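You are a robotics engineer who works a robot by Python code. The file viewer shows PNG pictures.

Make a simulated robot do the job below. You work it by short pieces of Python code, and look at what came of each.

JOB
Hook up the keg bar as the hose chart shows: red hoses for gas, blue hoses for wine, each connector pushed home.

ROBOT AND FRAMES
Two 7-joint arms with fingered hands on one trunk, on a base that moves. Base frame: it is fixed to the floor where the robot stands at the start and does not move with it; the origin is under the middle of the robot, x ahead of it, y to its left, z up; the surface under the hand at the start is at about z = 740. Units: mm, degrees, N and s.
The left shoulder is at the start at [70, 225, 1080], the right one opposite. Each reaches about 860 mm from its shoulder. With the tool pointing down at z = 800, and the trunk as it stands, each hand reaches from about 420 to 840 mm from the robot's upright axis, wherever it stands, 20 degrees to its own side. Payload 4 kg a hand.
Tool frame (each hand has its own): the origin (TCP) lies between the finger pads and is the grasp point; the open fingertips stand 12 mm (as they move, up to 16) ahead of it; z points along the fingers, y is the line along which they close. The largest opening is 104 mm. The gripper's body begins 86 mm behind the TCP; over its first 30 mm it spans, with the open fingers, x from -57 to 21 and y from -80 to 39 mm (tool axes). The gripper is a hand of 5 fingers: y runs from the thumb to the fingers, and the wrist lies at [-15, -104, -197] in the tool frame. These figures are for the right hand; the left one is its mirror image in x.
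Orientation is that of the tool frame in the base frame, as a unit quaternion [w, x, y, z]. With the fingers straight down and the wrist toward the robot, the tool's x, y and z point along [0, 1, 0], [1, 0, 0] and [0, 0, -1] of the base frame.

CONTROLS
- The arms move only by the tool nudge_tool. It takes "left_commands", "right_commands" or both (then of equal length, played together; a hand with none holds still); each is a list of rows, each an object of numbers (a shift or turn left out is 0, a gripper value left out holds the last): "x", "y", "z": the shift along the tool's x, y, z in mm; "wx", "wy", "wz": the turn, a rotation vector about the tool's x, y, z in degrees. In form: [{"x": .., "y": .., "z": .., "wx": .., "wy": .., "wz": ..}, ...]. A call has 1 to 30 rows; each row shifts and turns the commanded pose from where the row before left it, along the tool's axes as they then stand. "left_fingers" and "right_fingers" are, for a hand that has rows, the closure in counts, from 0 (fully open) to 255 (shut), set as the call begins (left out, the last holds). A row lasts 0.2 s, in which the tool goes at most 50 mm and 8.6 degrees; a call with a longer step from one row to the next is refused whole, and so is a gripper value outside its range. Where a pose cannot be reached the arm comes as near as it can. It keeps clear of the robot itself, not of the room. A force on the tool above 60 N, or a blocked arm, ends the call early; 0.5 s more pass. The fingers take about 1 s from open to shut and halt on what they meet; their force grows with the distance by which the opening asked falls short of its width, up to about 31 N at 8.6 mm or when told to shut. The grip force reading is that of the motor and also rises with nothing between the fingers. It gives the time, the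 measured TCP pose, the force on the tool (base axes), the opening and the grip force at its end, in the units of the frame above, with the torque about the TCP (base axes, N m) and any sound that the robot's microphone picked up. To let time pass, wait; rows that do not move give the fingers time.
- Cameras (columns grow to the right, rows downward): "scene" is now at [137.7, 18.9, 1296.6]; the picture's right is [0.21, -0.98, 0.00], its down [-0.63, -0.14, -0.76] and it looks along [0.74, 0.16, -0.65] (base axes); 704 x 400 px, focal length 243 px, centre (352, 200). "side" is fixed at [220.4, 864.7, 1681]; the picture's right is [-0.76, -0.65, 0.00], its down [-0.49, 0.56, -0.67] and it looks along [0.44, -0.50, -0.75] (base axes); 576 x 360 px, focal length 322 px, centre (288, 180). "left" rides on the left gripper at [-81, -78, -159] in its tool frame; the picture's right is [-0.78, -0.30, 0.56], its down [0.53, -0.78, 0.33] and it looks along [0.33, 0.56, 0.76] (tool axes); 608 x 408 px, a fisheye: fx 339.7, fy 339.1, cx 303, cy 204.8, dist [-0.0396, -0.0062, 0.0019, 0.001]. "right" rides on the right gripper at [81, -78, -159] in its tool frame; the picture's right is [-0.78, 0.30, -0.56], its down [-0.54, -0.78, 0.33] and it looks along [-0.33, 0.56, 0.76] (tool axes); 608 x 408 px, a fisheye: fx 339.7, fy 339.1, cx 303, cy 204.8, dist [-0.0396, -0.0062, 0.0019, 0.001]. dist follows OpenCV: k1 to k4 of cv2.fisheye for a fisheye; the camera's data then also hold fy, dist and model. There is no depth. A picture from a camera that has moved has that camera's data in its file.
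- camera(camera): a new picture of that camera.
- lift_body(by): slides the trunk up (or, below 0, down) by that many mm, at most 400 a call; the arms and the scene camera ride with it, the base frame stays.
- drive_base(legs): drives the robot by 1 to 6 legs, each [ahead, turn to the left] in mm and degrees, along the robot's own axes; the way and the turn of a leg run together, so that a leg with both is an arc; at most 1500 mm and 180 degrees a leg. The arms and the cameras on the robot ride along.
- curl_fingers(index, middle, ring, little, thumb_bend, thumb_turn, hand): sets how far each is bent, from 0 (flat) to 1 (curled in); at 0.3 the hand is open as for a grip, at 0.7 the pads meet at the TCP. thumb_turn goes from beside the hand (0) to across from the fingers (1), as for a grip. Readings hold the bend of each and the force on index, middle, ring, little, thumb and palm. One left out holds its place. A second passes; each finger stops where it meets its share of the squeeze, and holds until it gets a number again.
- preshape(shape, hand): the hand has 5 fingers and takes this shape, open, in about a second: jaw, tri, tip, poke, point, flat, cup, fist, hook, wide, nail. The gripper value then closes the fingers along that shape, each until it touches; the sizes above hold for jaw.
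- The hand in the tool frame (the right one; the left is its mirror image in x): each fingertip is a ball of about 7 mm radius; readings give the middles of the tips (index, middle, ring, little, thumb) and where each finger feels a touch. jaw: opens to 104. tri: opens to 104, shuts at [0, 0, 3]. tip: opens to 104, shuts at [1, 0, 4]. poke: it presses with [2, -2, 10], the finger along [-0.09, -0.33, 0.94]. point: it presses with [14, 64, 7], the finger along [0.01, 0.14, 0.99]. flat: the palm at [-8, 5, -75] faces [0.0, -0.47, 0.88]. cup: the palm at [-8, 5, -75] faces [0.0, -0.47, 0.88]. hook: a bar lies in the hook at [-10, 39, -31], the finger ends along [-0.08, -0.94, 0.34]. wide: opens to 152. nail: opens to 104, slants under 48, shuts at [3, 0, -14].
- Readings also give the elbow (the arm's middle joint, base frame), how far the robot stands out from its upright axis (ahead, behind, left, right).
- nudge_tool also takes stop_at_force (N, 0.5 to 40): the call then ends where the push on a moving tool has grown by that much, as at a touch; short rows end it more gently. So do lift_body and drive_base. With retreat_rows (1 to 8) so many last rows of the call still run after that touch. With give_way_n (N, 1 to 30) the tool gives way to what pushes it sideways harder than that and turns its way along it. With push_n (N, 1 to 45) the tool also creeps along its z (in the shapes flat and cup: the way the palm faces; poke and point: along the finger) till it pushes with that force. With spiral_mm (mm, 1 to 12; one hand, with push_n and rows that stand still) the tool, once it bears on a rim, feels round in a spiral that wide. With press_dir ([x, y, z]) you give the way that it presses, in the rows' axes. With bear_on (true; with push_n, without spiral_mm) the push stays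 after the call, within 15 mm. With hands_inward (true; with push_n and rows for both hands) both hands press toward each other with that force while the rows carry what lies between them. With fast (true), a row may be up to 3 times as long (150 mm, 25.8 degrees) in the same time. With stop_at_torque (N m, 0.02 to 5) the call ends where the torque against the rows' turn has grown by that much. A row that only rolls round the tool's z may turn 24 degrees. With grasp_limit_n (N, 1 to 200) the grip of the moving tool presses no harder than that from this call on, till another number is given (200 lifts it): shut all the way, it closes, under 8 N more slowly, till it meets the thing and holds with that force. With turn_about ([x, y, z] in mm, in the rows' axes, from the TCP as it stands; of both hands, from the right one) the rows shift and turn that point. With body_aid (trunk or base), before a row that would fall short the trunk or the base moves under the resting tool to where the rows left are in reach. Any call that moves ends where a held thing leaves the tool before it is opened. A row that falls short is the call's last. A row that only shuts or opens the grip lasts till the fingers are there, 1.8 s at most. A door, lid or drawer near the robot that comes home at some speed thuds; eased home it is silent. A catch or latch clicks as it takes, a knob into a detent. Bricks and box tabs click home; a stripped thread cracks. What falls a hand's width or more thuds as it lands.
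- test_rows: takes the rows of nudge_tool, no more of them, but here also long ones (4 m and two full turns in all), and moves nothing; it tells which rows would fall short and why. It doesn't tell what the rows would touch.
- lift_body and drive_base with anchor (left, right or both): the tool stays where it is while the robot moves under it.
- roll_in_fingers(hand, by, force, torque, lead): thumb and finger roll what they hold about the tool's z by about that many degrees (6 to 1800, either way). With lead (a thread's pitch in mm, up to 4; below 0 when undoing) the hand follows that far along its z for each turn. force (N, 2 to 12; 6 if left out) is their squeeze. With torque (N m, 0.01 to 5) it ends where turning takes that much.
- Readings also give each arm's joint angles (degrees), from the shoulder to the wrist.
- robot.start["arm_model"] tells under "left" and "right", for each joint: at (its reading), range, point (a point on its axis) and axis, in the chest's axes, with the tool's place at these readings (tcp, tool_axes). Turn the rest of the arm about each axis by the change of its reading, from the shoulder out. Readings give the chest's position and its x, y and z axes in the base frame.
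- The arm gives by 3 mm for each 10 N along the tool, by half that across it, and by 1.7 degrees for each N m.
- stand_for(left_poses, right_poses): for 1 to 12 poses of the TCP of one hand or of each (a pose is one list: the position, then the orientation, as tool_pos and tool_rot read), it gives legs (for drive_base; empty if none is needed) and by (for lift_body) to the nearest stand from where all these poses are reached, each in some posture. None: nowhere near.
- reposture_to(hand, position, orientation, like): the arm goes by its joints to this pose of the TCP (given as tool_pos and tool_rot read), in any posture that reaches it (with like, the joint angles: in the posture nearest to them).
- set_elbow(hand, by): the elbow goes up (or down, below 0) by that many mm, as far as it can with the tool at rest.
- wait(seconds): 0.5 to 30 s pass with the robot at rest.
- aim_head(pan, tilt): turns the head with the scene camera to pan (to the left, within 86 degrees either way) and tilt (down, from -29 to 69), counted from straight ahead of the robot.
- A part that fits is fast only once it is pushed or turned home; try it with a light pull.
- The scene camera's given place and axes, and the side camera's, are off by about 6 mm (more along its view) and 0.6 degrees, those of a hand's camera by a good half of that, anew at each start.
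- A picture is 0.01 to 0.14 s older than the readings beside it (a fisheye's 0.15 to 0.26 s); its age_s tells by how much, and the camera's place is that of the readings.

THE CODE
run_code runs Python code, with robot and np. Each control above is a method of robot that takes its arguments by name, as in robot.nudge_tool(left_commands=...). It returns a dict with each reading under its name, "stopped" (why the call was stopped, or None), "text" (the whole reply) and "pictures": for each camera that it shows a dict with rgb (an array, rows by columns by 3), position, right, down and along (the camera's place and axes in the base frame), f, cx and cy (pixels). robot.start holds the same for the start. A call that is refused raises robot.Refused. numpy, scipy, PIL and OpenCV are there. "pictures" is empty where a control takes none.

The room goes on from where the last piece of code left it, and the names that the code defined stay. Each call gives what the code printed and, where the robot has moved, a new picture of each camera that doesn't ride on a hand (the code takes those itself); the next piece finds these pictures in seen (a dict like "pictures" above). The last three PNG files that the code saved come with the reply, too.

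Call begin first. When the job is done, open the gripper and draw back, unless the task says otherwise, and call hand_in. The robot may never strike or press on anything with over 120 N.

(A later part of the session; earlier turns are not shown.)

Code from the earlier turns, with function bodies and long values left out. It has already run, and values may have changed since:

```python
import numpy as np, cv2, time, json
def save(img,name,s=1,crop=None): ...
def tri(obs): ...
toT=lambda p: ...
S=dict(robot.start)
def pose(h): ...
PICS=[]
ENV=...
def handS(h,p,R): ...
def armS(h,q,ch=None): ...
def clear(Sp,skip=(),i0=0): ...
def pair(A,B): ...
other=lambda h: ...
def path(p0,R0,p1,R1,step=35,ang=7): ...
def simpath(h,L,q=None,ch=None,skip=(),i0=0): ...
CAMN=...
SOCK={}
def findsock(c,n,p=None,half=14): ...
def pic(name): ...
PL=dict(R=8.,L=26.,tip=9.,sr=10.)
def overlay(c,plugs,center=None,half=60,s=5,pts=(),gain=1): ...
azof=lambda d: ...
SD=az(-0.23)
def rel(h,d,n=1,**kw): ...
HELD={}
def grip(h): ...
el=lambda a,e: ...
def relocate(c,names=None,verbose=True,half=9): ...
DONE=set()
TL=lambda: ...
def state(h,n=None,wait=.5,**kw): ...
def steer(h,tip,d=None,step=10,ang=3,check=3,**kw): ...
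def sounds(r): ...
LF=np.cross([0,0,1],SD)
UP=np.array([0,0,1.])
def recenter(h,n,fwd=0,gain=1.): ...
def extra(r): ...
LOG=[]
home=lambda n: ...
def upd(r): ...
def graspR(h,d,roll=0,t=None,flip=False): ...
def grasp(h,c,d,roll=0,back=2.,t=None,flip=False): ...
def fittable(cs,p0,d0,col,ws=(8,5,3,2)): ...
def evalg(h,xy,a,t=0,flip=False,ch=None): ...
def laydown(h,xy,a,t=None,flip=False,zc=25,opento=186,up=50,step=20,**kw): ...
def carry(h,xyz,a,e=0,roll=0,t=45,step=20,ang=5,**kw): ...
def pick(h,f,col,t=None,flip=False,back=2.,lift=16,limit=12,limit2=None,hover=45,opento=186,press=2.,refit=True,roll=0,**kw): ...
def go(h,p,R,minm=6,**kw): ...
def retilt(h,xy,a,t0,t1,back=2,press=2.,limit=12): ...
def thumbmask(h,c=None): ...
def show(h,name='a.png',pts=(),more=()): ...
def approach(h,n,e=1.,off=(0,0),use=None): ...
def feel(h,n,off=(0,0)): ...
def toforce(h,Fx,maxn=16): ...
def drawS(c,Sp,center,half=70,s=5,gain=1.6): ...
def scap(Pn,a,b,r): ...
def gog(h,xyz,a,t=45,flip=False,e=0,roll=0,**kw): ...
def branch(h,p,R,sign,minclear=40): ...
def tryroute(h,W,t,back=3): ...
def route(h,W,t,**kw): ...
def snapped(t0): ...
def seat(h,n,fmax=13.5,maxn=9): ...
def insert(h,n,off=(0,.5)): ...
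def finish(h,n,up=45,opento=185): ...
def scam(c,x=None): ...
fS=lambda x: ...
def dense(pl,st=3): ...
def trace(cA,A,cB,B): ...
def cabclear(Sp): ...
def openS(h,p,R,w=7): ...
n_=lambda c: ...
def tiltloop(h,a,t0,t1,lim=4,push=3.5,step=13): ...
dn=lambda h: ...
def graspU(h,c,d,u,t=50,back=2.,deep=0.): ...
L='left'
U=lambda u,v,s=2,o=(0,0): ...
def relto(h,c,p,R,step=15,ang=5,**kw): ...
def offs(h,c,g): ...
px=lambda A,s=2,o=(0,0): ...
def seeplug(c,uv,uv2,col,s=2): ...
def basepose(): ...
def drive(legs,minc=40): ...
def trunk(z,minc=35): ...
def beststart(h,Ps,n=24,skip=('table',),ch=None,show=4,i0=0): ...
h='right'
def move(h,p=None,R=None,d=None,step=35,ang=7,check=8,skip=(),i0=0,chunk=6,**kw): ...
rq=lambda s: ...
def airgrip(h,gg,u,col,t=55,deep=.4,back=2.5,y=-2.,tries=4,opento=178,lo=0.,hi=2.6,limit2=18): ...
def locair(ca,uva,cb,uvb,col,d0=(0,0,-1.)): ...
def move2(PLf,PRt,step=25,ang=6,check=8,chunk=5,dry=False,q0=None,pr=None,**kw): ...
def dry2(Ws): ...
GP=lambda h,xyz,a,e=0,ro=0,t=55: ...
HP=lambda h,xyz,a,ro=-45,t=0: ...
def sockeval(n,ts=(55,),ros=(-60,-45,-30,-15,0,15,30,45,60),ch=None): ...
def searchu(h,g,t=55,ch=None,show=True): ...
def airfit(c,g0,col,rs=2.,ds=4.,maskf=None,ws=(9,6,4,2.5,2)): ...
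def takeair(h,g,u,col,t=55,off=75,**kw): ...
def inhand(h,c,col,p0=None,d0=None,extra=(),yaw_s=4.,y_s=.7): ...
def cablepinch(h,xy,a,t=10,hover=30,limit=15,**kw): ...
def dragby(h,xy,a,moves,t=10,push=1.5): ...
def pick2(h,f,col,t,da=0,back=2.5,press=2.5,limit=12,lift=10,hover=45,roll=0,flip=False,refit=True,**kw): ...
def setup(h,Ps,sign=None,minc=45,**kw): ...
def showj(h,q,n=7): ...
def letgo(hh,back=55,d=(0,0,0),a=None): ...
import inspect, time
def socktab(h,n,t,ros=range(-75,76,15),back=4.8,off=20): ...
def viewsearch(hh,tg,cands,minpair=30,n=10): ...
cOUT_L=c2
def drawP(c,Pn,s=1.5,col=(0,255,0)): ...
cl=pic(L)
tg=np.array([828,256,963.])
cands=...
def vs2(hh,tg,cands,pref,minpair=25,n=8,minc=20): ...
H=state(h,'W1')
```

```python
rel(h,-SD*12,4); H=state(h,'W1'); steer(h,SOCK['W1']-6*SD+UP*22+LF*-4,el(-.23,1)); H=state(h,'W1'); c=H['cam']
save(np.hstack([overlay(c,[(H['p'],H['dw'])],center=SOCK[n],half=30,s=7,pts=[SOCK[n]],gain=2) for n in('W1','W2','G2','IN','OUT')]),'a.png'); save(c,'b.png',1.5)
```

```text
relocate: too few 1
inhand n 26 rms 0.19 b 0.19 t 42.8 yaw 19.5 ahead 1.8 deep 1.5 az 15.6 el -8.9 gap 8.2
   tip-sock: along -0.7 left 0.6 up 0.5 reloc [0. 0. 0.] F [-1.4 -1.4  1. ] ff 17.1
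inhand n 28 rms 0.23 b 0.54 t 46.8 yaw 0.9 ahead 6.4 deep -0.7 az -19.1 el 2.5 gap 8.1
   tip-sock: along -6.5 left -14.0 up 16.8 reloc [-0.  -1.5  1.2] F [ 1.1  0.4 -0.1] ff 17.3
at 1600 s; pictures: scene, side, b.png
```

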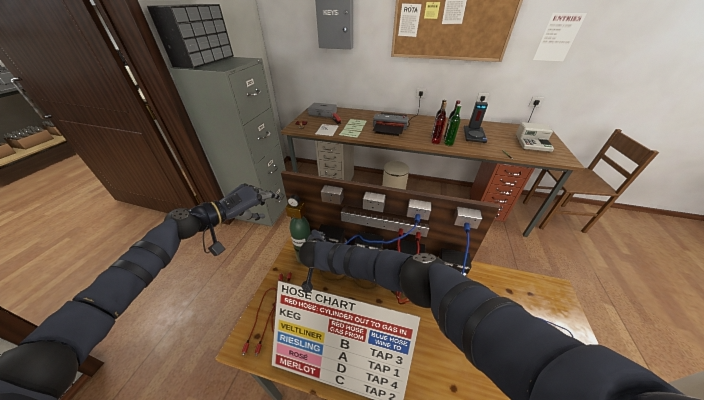

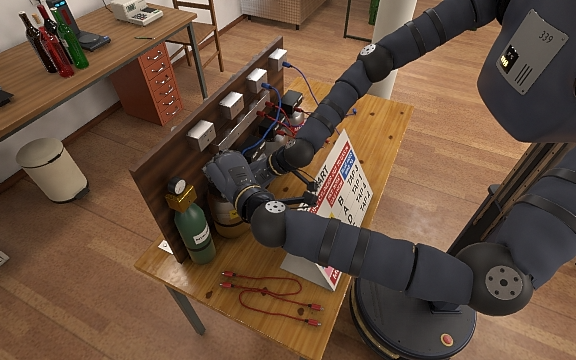

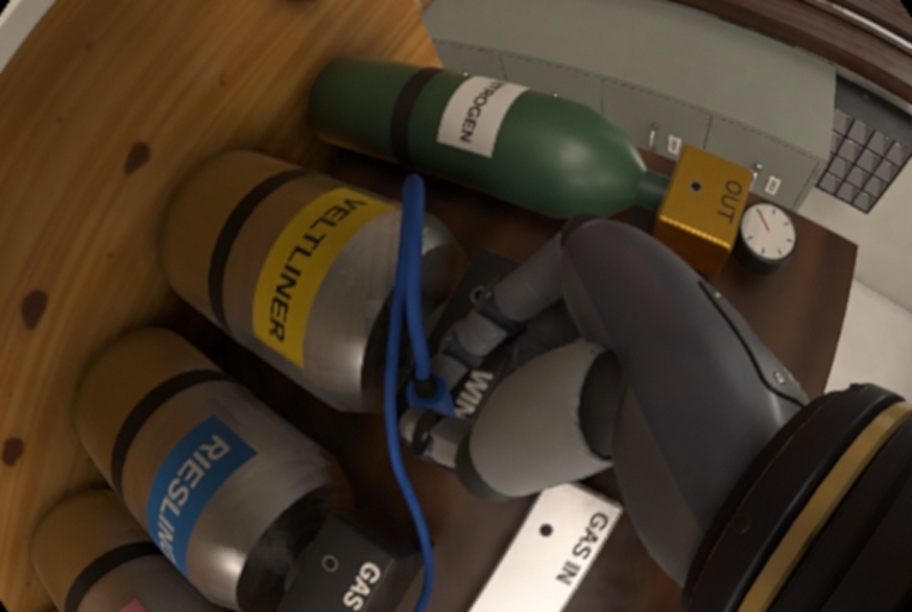

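```python
c=H['cam']
for n in('G1','G2','IN','OUT'):
    u,s,dd,im=findsock(c,n,half=11); print(n,round(s,2),dd)
save(np.hstack([overlay(c,[(H['p'],H['dw'])],center=SOCK[n],half=25,s=6,pts=[SOCK[n]],gain=2) for n in('G1','G2','IN','OUT')]),'a.png'); show(h,'b.png',pts=[SOCK['W1']]); grip(h)
cprev=PICS[c['id']-1]; save(overlay(cprev,[(SOCK['W1']-SD*21.75,SD)],half=45,s=6,gain=1.5),'c.png'); print(LOG[-4:])
```

```text
G1 0.67 (np.float64(-0.25), np.float64(0.25))
G2 0.94 (np.float64(0.0), np.float64(0.0))
IN 0.99 (np.float64(0.0), np.float64(0.0))
OUT 0.22 (np.float64(-4.5), np.float64(3.25))
right t 1599.6 gap 8.1 [17.3, 0.1, 0.1, 0.0, 17.3, 0.1] tips [[2.0, 10.6, 4.0], [-8.9, -2.5, -59.3], [3.0, -12.7, 3.1]] touch [[2.6, 7.2, 4.2], None, None, None, [3.1, -8.6, 3.2]]
[(996.3, ['left hand out of reach, approached as far as the arm can: row 1 (row 1: joint 3, 5 at its end (1 is at the shoulder); short by 11.0 mm and 0.0 degrees)']), (1103.9, ['heard: snap']), (1220.1, ['heard: snap']), (1407.0, ['heard: snap'])]
at 1600 s; pictures: a.png, b.png, c.png
```

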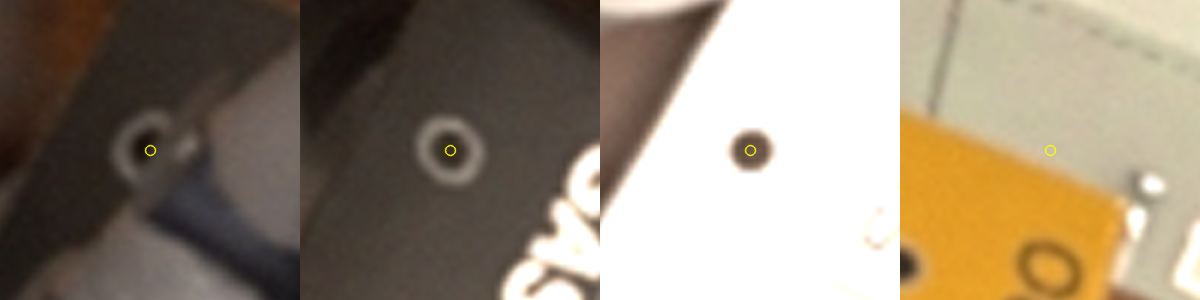

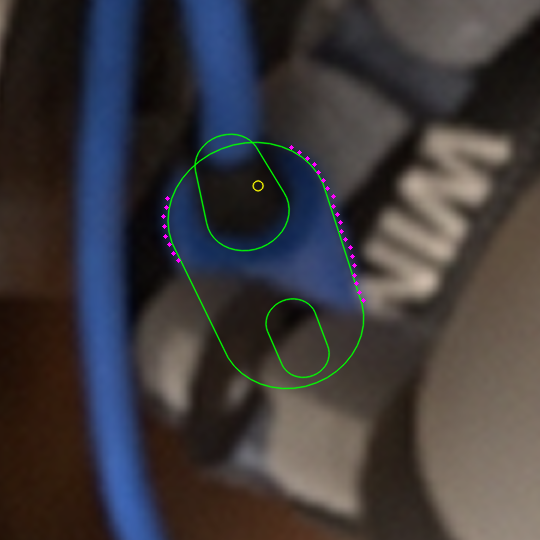

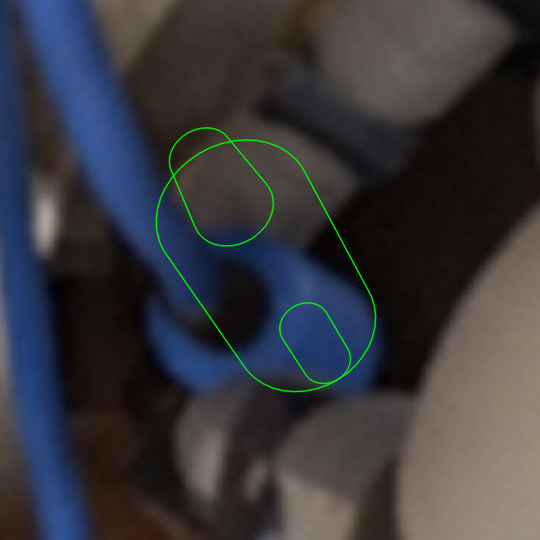

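```python
cl_r=relocate(cl); cOL=relocate(cOUT_L); 
ob=[(c,*U(696,186,1.5)),(cl_r,*U(593,496,1.5)),(cOL,*U(600,376,1.5))]
p,e=tri(ob); print(p,e)
for it in range(2):
    ob2=[]
    for cc_,_,_ in ob:
        u,s,dd,im=findsock(cc_,'OUT',p=p,half=10); print(round(s,2),dd); ob2.append((cc_,*u))
    p,e=tri(ob2); print(p,e)
```

```text
reloc left ['T1', 'T2', 'IN', 'A', 'B', 'G1'] [-0.   0.5 -0.2] [-37.   6.   2.] rms 0.18
reloc left ['G1', 'W1'] [-0.1  1.8  1.9] [ 2. -1. -0.] rms 0.13
[ 880.3  424.7 1034.2] [0.1, 0.2, 0.2]
0.9 (np.float64(0.0), np.float64(0.25))
0.82 (np.float64(-0.5), np.float64(0.0))
0.92 (np.float64(0.25), np.float64(0.0))
[ 881.1  425.1 1033.9] [0.1, 0.2, 0.3]
0.9 (np.float64(-0.25), np.float64(0.0))
0.82 (np.float64(-0.25), np.float64(0.25))
0.93 (np.float64(0.25), np.float64(0.0))
[ 881.1  425.1 1033.8] [0.2, 0.2, 0.3]
at 1600 s; pictures: none, as the robot has not moved
```

```python
SOCK['OUT']=p.copy(); OUTOK=True
src=inspect.getsource(relocate).replace("if len(obs)<2:","if len(obs)<1:").replace("if s>(.68 if n[0] in 'GW' else .85)","if s>(.68 if n[0] in 'GW' else .8 if n=='OUT' else .85)").replace("o['dp']=s.x","o['dp']=s.x; o['used']=[n for n,_,_ in obs]")
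import linecache
def redef(src,name):
    fn='<redef %s %d>'%(name,len(linecache.cache)); linecache.cache[fn]=(len(src),None,src.splitlines(True),fn); exec(compile(src,fn,'exec'),globals())
redef(src,'relocate')
redef(inspect.getsource(state).replace("'reloc',c.get('dp',np.zeros(6))[:3],","'reloc',c.get('dp',np.zeros(6))[:3],c.get('used'),"),'state')
carry(h,(805,256,983),0,0,24,t=45,i0=2,ang=4); H=state(h,'W1')
steer(h,SOCK['W1']-5*SD+UP*18,el(-.23,0)); H=state(h,'W1')
steer(h,SOCK['W1']-5*SD+UP*.5,el(-.23,1),step=6); H=state(h,'W1'); show(h,pts=[SOCK['W1']]); save(H['cam'],'b.png',1.5)
```

```text
at [801. 258. 987.] gap 7.2 ff 16.8 q [61, 5, -91, 54, 27, -49, -14] (130.0, 'chart', 20)
inhand n 27 rms 0.20 b 0.60 t 46.0 yaw 0.8 ahead 5.5 deep -0.8 az 0.1 el -1.3 gap 7.2
   tip-sock: along -15.3 left -1.0 up 22.7 reloc [ 0.3 -0.6  0.9] ['IN', 'G2'] F [-0.4 -0.7 -1.4] ff 16.7
inhand n 28 rms 0.17 b 0.58 t 45.3 yaw 0.7 ahead 5.4 deep -0.8 az 0.3 el 0.8 gap 7.2
   tip-sock: along -4.3 left -0.8 up 18.0 reloc [ 0.6 -1.2  0.4] ['IN', 'G2'] F [ 0.4  0.3 -0.3] ff 16.7
inhand n 23 rms 0.16 b 1.33 t 44.3 yaw 1.1 ahead 6.0 deep -0.8 az 0.5 el 1.5 gap 7.3
   tip-sock: along -5.8 left 1.3 up 0.4 reloc [-0.  -1.   0.5] ['G2'] F [0.1 0.3 0.3] ff 17.3
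at 1604 s; pictures: scene, side, a.png, b.png
```

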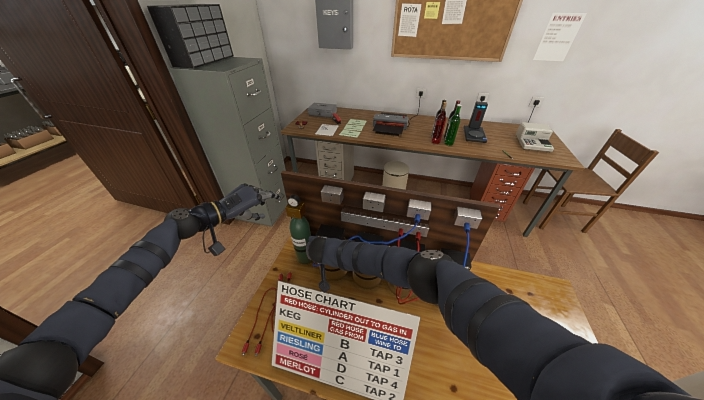

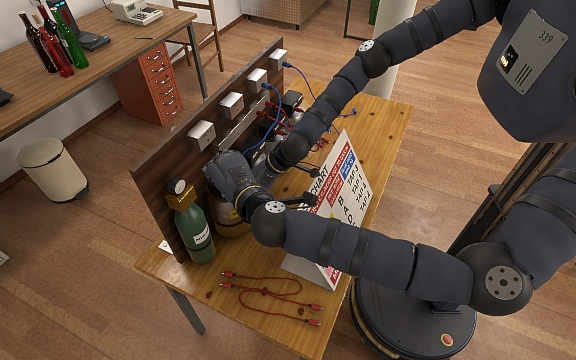

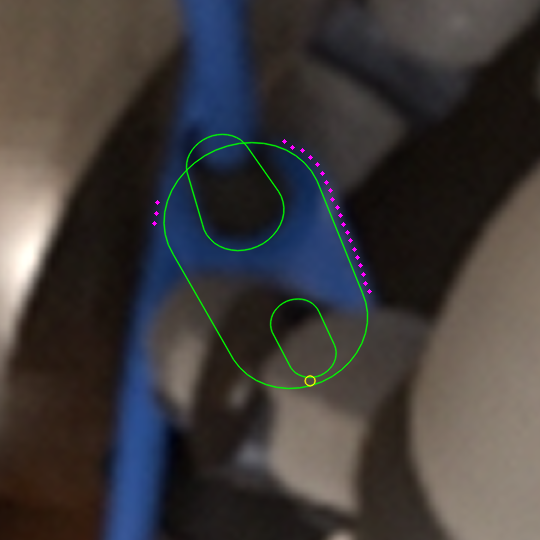

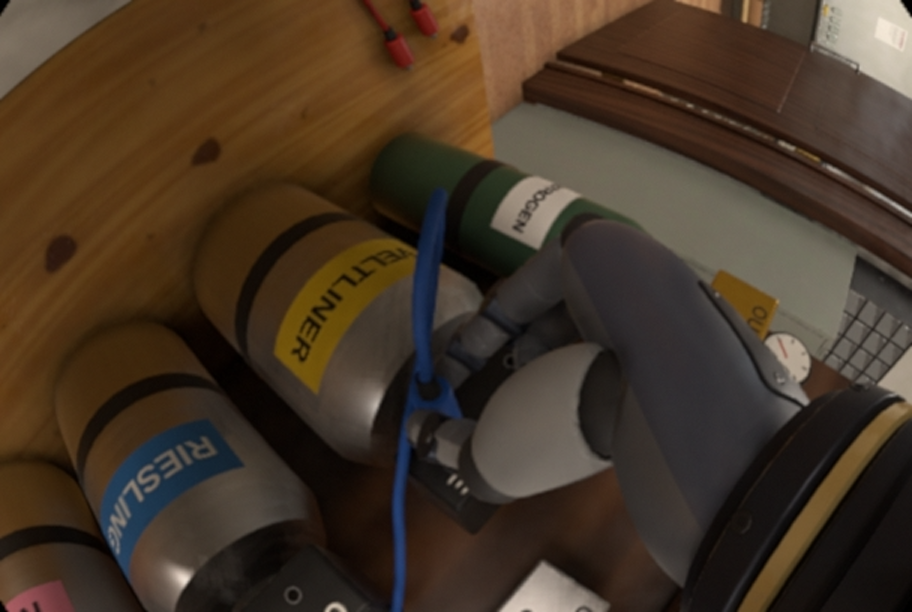

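```python
cclean=relocate(PICS[H['cam']['id']-1],verbose=False); tp,R=cclean['tool']; pl=inhand(h,cclean,'b',tp+R@H['c'],R@H['d']); cH,dH=H['c'].copy(),H['d'].copy()
def state0(h,n,cH,dH,wait=.5):
    if wait: upd(robot.wait(seconds=wait))
    c=relocate(pic(h),verbose=False); tp,R=c['tool']; H=HELD[h]; p,d=tp+R@cH,R@dH; H.update(cam=c,p=p,dw=d,tip=p+d*TL(),c=cH.copy(),d=dH.copy(),E=None)
    e=H['tip']-SOCK[n]; print('   tip-sock(0): along %.1f left %.1f up %.1f'%(e@SD,e@LF,e[2]),'reloc',c.get('dp',np.zeros(6))[:3],c.get('used'),'F',toT(S[h+'_force']),'az %.1f el %.1f'%(azof(d),np.degrees(np.arcsin(d[2]))))
    return H
H=state0(h,'W1',cH,dH,0); show(h,pts=[SOCK['W1']])
for n in('G1','G2','IN'): print(n,findsock(H['cam'],n,half=9)[1:3])
```

```text
inhand n 28 rms 0.21 b 0.48 t 44.6 yaw 0.2 ahead 5.4 deep -0.8 az 0.1 el 1.6 gap 7.2
   tip-sock(0): along -6.4 left 1.1 up 0.4 reloc [-0.  -1.   0.5] ['G2'] F [0.1 0.3 0.3] az -0.5 el 1.6
G1 (0.3008282780647278, (np.float64(0.0), np.float64(1.25)))
G2 (0.8880274295806885, (np.float64(0.0), np.float64(0.0)))
IN (0.29253509640693665, (np.float64(0.25), np.float64(-0.5)))
at 1604 s; pictures: a.png
```

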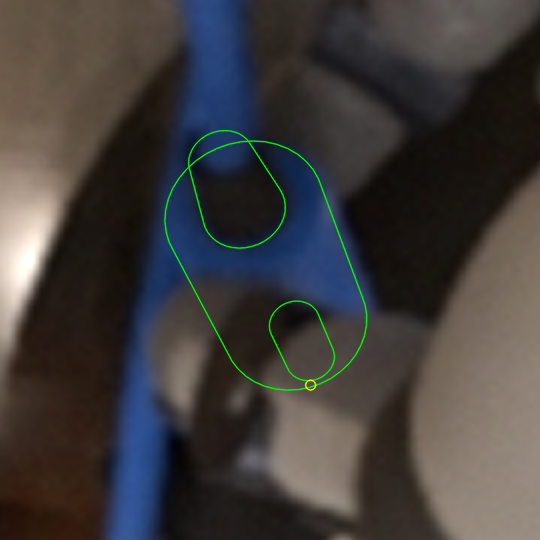

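```python
steer(h,SOCK['W1']-3.5*SD+LF*.2,None); H=state0(h,'W1',cH,dH)
r=rel(h,SD*13,13,stop_at_force=4); print((r['stopped'] or 'no stop')[:20],toT(S[h+'_force'])); H=state0(h,'W1',cH,dH); H=state(h,'W1',wait=0); show(h,pts=[SOCK['W1']])
```

```text
tip-sock(0): along -2.2 left -0.0 up 0.2 reloc [ 0.2 -0.3  0.9] ['G2'] F [ 0.5 -0.2 -0.8] az -0.5 el 1.6
stopped in row 8 (ri [-0.9  1.  -0.5]
   tip-sock(0): along 2.0 left -0.1 up -0.6 reloc [ 0.1 -0.8  0.7] ['G2'] F [-0.  -0.1  0.9] az -0.4 el 1.5
inhand n 26 rms 0.14 b 0.64 t 43.3 yaw 1.3 ahead 6.2 deep -0.1 az 1.2 el 2.2 gap 7.6
   tip-sock: along 2.6 left -0.2 up 0.7 reloc [ 0.1 -0.8  0.7] ['G2'] F [-0.  -0.1  0.9] ff 17.2
at 1608 s; pictures: scene, side, a.png
```

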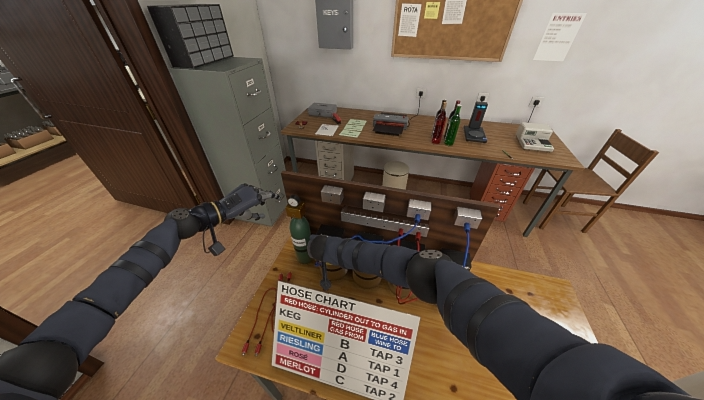

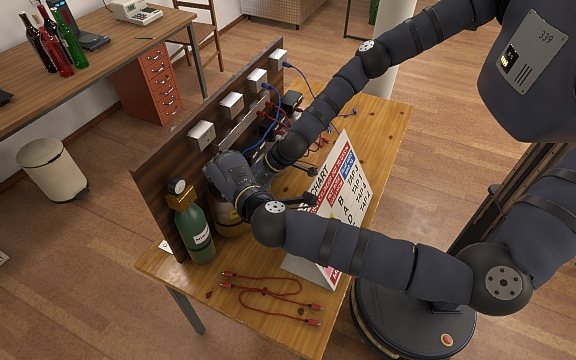

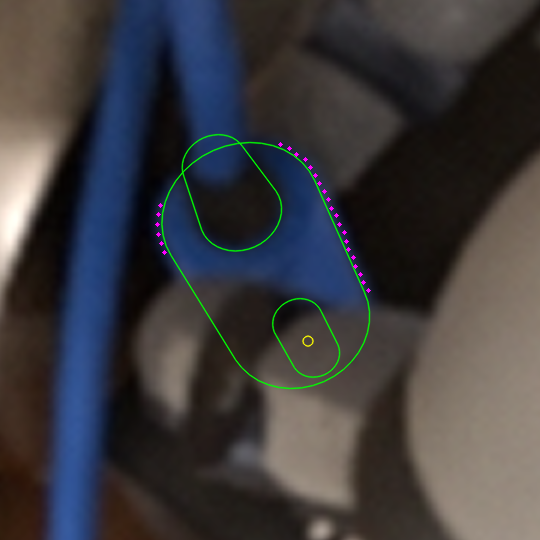

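```python
r=rel(h,SD*5,5,stop_at_force=4); H=state(h,'W1'); ok=seat(h,'W1',maxn=5); show(h,pts=[SOCK['W1']]); print(ok); grip(h)
```

```text
inhand n 26 rms 0.24 b 0.69 t 46.5 yaw 0.8 ahead 5.9 deep -0.4 az -0.5 el -0.5 gap 7.6
   tip-sock: along 3.4 left 0.4 up -0.2 reloc [ 0.  -1.   0.7] ['G2'] F [-3.5  0.   0.6] ff 18.4
   off 0.1 0.2 fw 3.5
inhand n 24 rms 0.17 b 0.69 t 48.0 yaw 0.3 ahead 5.8 deep -0.4 az -1.8 el -1.9 gap 8.0
   tip-sock: along 5.1 left 1.2 up -1.2 reloc [ 0.2 -1.   1.4] ['G2'] F [-5.9 -0.   0.6] ff 19.8
   off 0.6 0.8 fw 3.5
inhand n 30 rms 0.18 b 0.54 t 48.6 yaw 3.4 ahead 2.9 deep 0.1 az 0.9 el -3.8 gap 8.0
   tip-sock: along 3.5 left 1.7 up -2.2 reloc [ 0.1 -0.8  0.7] ['G2'] F [-10.1   0.7   0.2] ff 19.6
   off -0.4 1.5 fw 2.0
inhand n 28 rms 0.17 b 0.49 t 48.1 yaw 3.7 ahead 3.2 deep 0.3 az 1.3 el -3.4 gap 8.0
   tip-sock: along 3.8 left 2.7 up -3.1 reloc [ 0.3 -0.6  0.8] ['G2', 'OUT'] F [-12.2  -0.8   0.9] ff 18.5
   off -0.6 1.3 fw 1.2
inhand n 29 rms 0.23 b 0.24 t 47.3 yaw 4.5 ahead 3.0 deep 0.3 az 2.5 el -2.8 gap 8.4
   tip-sock: along 4.0 left 2.8 up -3.6 reloc [ 1.1 -1.3  0.2] ['OUT'] F [-14.5   0.1   2.7] ff 18.9
slipping or missed
False
right t 1615.4 gap 8.4 [18.9, 0.1, 0.0, 0.0, 22.5, 0.1] tips [[1.4, 8.8, 4.0], [-8.9, -2.5, -59.3], [1.9, -13.4, 3.2]] touch [[0.3, 6.0, 4.3], None, None, None, [1.5, -10.6, 3.1]]
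at 1615 s; pictures: scene, side, a.png
```

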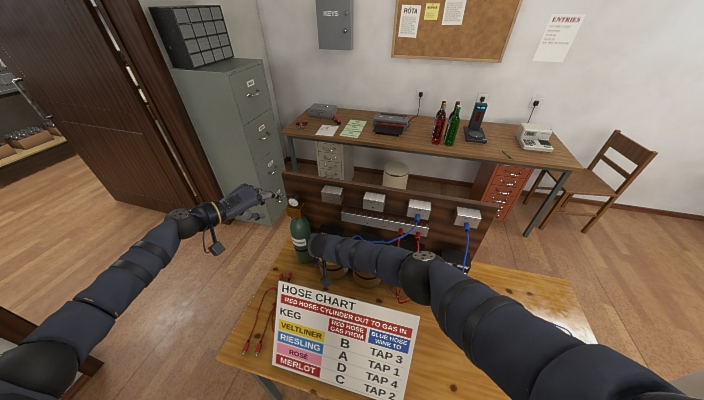

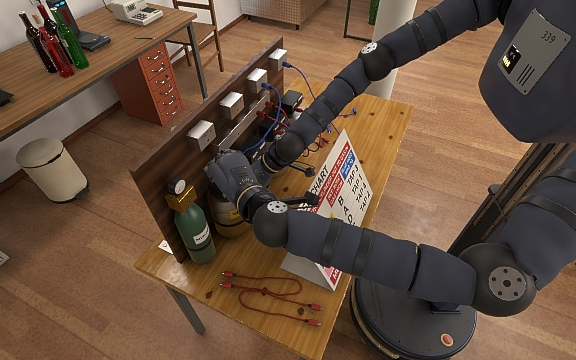

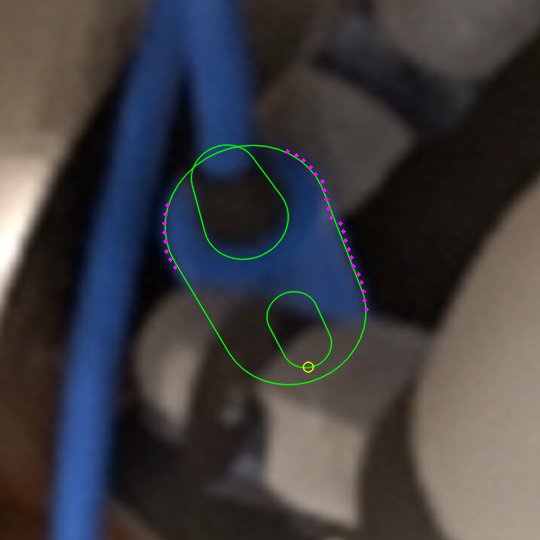

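```python
def rearoff(h,n):
    H=HELD[h]; e=H['p']-H['dw']*PL['L']/2-SOCK[n]; return e@LF-(e@SD)*(SD@LF),e[2]-(e@SD)*SD[2],e@SD+PL['L']+PL['tip']
def seat2(h,n,fmax=13.5,maxn=8,gain=.7):
    H=HELD[h]; t0=S['t']
    for i in range(maxn):
        if snapped(t0): break
        l,u,dep=rearoff(h,n); F=-toT(S[h+'_force'])@SD; fw=float(np.clip((fmax+.5*i-F)*.45,0,3.5))
        print('   rear left %.1f up %.1f depth %.1f fw %.1f'%(l,u,dep,fw))
        rel(h,-(LF*l+UP*u)*gain+SD*fw,3); H=state(h,n)
        if H['ahead']<-5 or H['deep']<-3.5 or H['deep']>3.5: print('slipping'); break
    return snapped(t0)
print(clear(handS(h,*H['cam']['tool']),i0=2),clear(handS(h,*H['cam']['tool']),[k for k in ENV if k!='chart']),rearoff(h,'W1'),S[h+'_finger forces'],S[h+'_torque'] if h+'_torque' in S else '')
ok=seat2(h,'W1',fmax=14,maxn=3); show(h,pts=[SOCK['W1']]); print(ok); grip(h)
```

```text
(16.2, 'chart', 18) (16.2, 'chart', 18) (np.float64(1.1507242795117918), np.float64(-1.9549070574543066), np.float64(4.1235730300111655)) [18.9, 0.1, 0.0, 0.0, 22.5, 0.1] [-0.01, 0.0, -0.04]
   rear left 1.2 up -2.0 depth 4.1 fw 0.0
inhand n 29 rms 0.21 b 0.59 t 46.1 yaw 2.1 ahead 4.1 deep -0.4 az 0.7 el -0.8 gap 8.5
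   tip-sock: along 5.7 left 2.1 up -2.4 reloc [ 0.8 -0.9  0.6] ['OUT'] F [-12.6  -0.3   0.4] ff 19.1
   rear left 1.5 up -1.9 depth 5.8 fw 0.8
  >> 1617.3 ['heard: snap']
inhand n 25 rms 0.17 b 0.76 t 46.6 yaw 2.6 ahead 5.8 deep 0.2 az 1.0 el -1.5 gap 8.5
   tip-sock: along 10.6 left 1.0 up -1.1 reloc [ 0.5 -1.1  0.4] ['G2', 'OUT'] F [-9.5 -0.1 -0.3] ff 19.8
True
right t 1617.8 gap 8.5 [19.8, 0.0, 0.0, 0.1, 19.5, 0.0] tips [[0.7, 10.1, 4.3], [-8.9, -2.5, -59.3], [1.2, -13.7, 3.4]] touch [[0.6, 5.5, 3.4], None, None, None, [0.2, -8.8, 3.1]]
at 1618 s; pictures: scene, side, a.png
```

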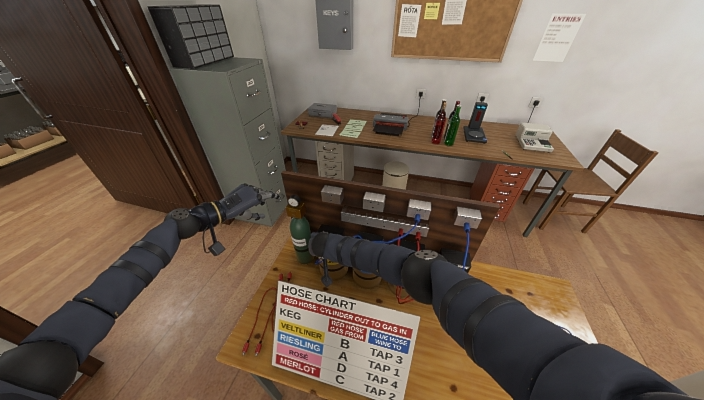

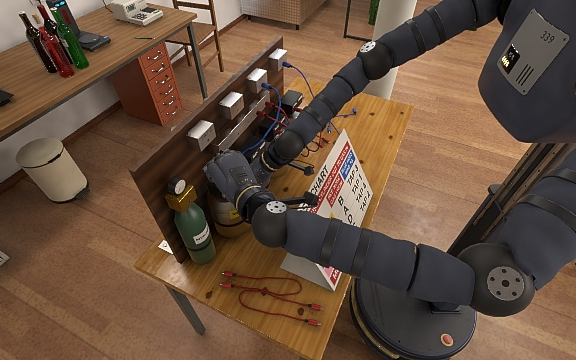

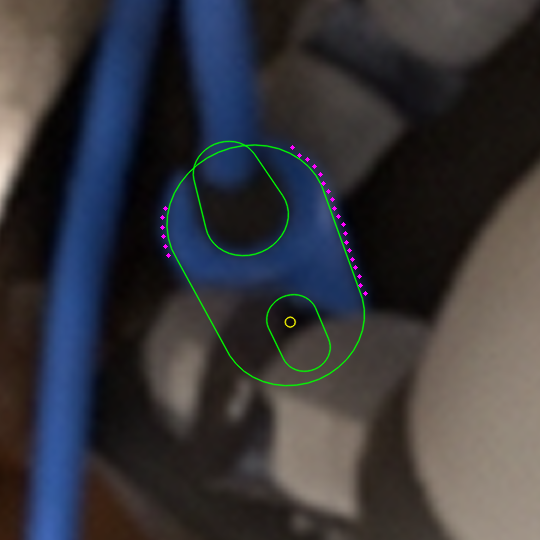

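```python
finish(h,'W1'); move(h,*GP(h,(760,190,1120),0,-25,0,45),i0=2); upd(robot.wait(seconds=.8)); cr=relocate(pic(h)); cs=scam(pic('scene')); cl=pic(L); save(cr,'b.png',1.5); save(overlay(cr,[home('W1')],half=45,s=6,gain=1.8),'a.png'); save(cs,'c.png',4,crop=(260,160,480,330)); print(DONE)
```

```text
inhand n 25 rms 0.13 b 0.60 t 42.5 yaw 1.3 ahead 6.1 deep 0.4 az 1.5 el 3.1 gap 8.0
   tip-sock: along 9.7 left -0.1 up 1.4 reloc [-0.1 -0.7  0.4] ['G2', 'OUT'] F [2.8 0.7 0.5] ff 18.1
pull test [ 3.4  0.7 -0.1] 9.7
reloc right ['A', 'W2', 'G2', 'G1', 'OUT'] [-0.2 -1.2  0.4] [ 2. -1. -5.] rms 0.09
{'G3', 'T4', 'G4', 'C', 'T3', 'W1', 'W3', 'D'}
at 1630 s; pictures: scene, side, b.png, a.png, c.png
```

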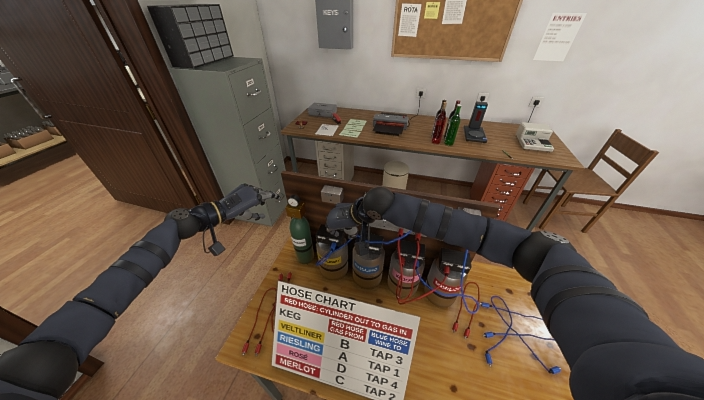

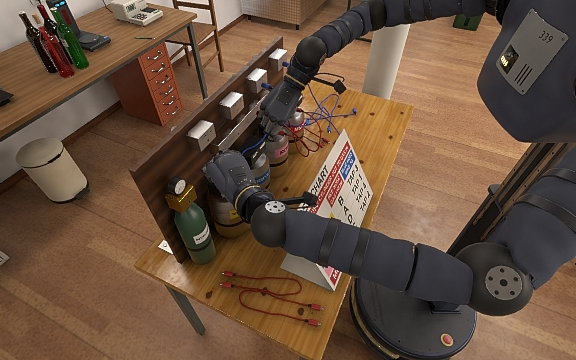

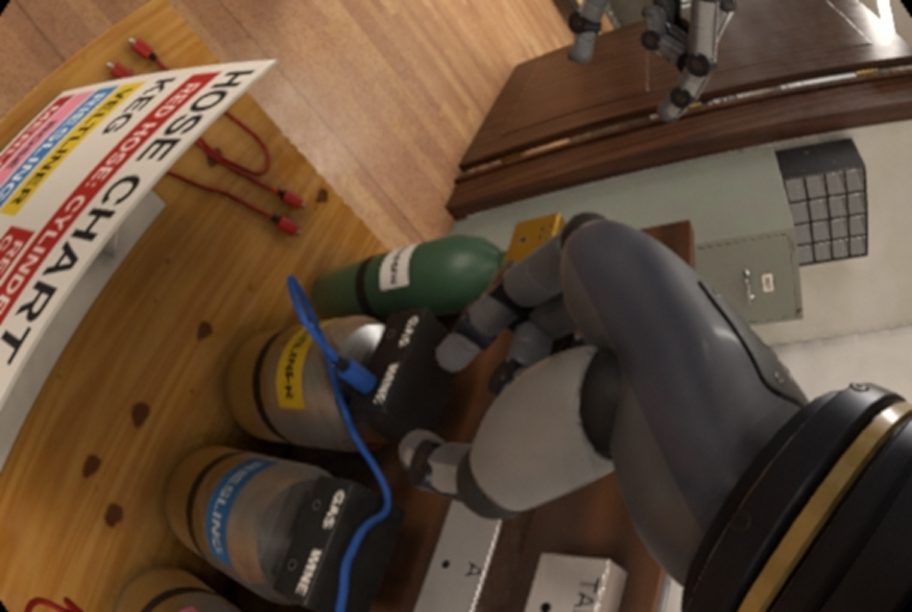

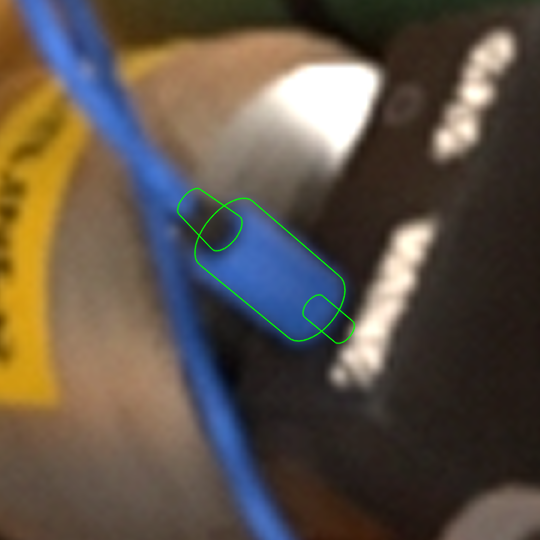

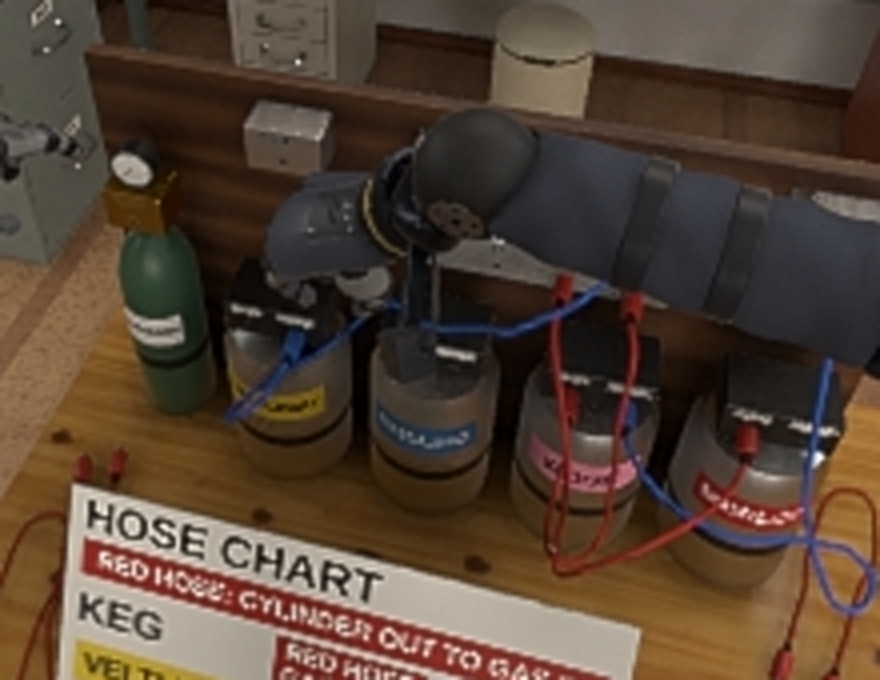

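```python
move(h,*GP(h,(700,20,1200),-20,-45,0,45)); move(L,*HP(L,(660,400,1280),30,-30,10)); upd(robot.wait(seconds=.6)); cr=pic(h); cl=pic(L); cs=scam(pic('scene')); save(cl,'a.png',2); save(cr,'b.png',1.5); save(cs,'c.png',4,crop=(260,170,520,340))
```

```text
at 1634 s; pictures: scene, side, a.png, b.png, c.png
```

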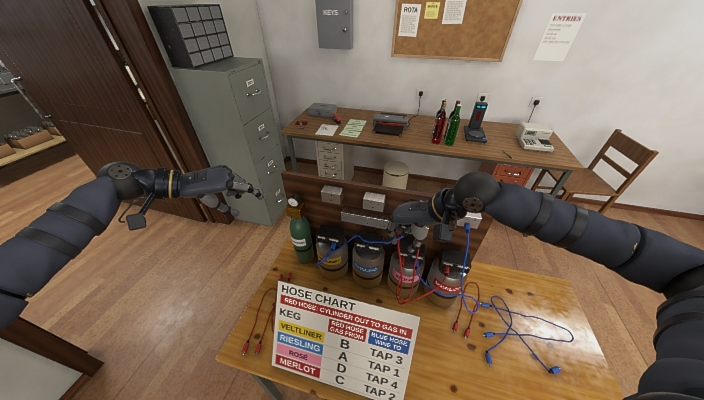

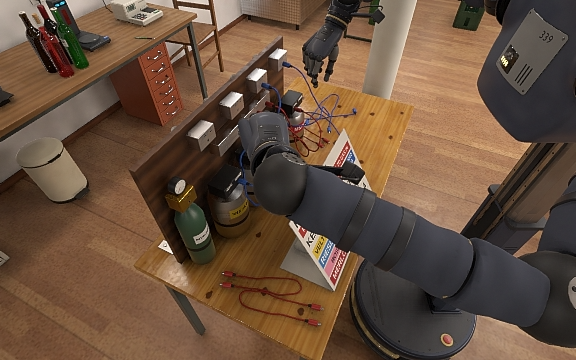

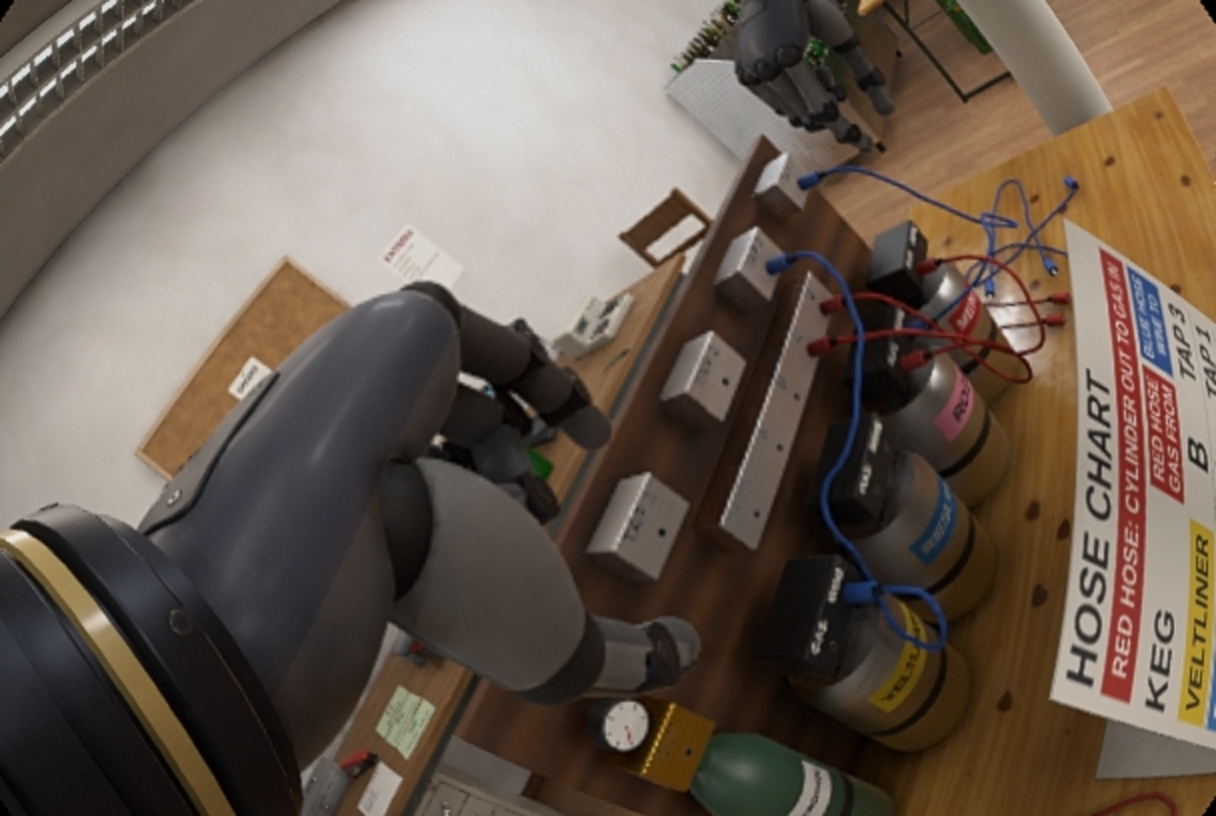

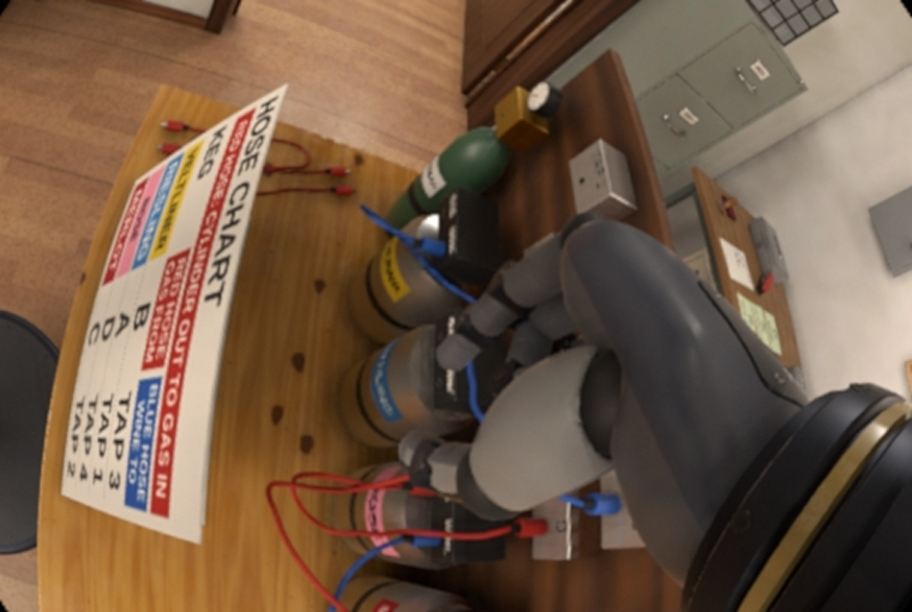

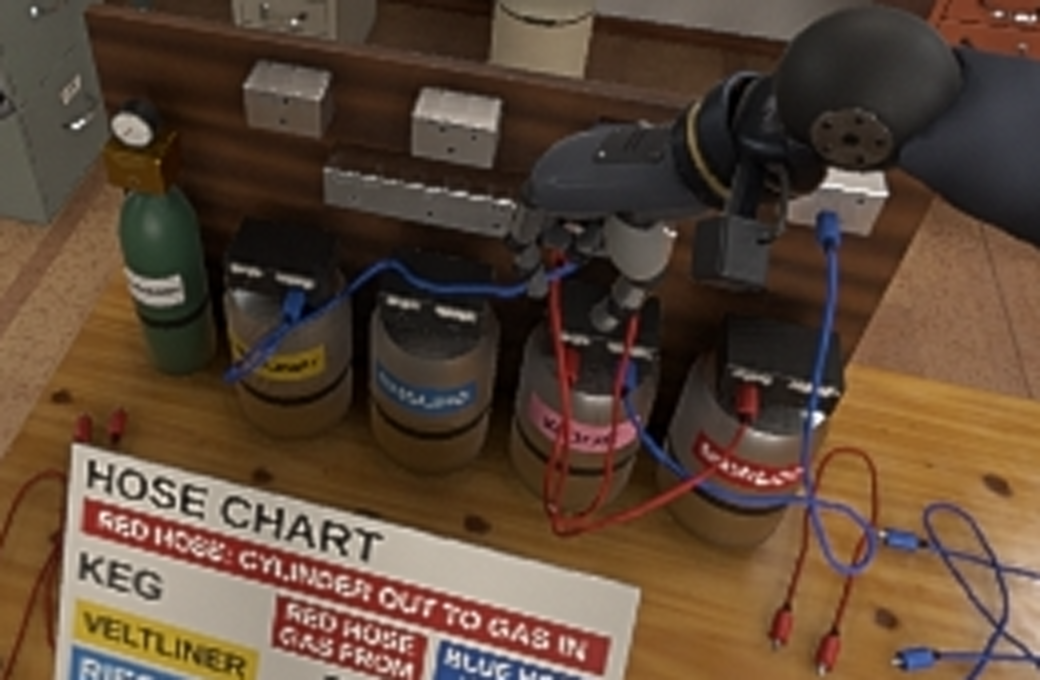

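```python
move(h,*GP(h,(680,-150,1230),-30,-45,0,45)); upd(robot.wait(seconds=.6)); cr=pic(h); cs=scam(pic('scene')); save(cr,'b.png',2); save(cs,'c.png',4,crop=(260,170,520,340))
```

```text
at 1636 s; pictures: scene, side, b.png, c.png
```

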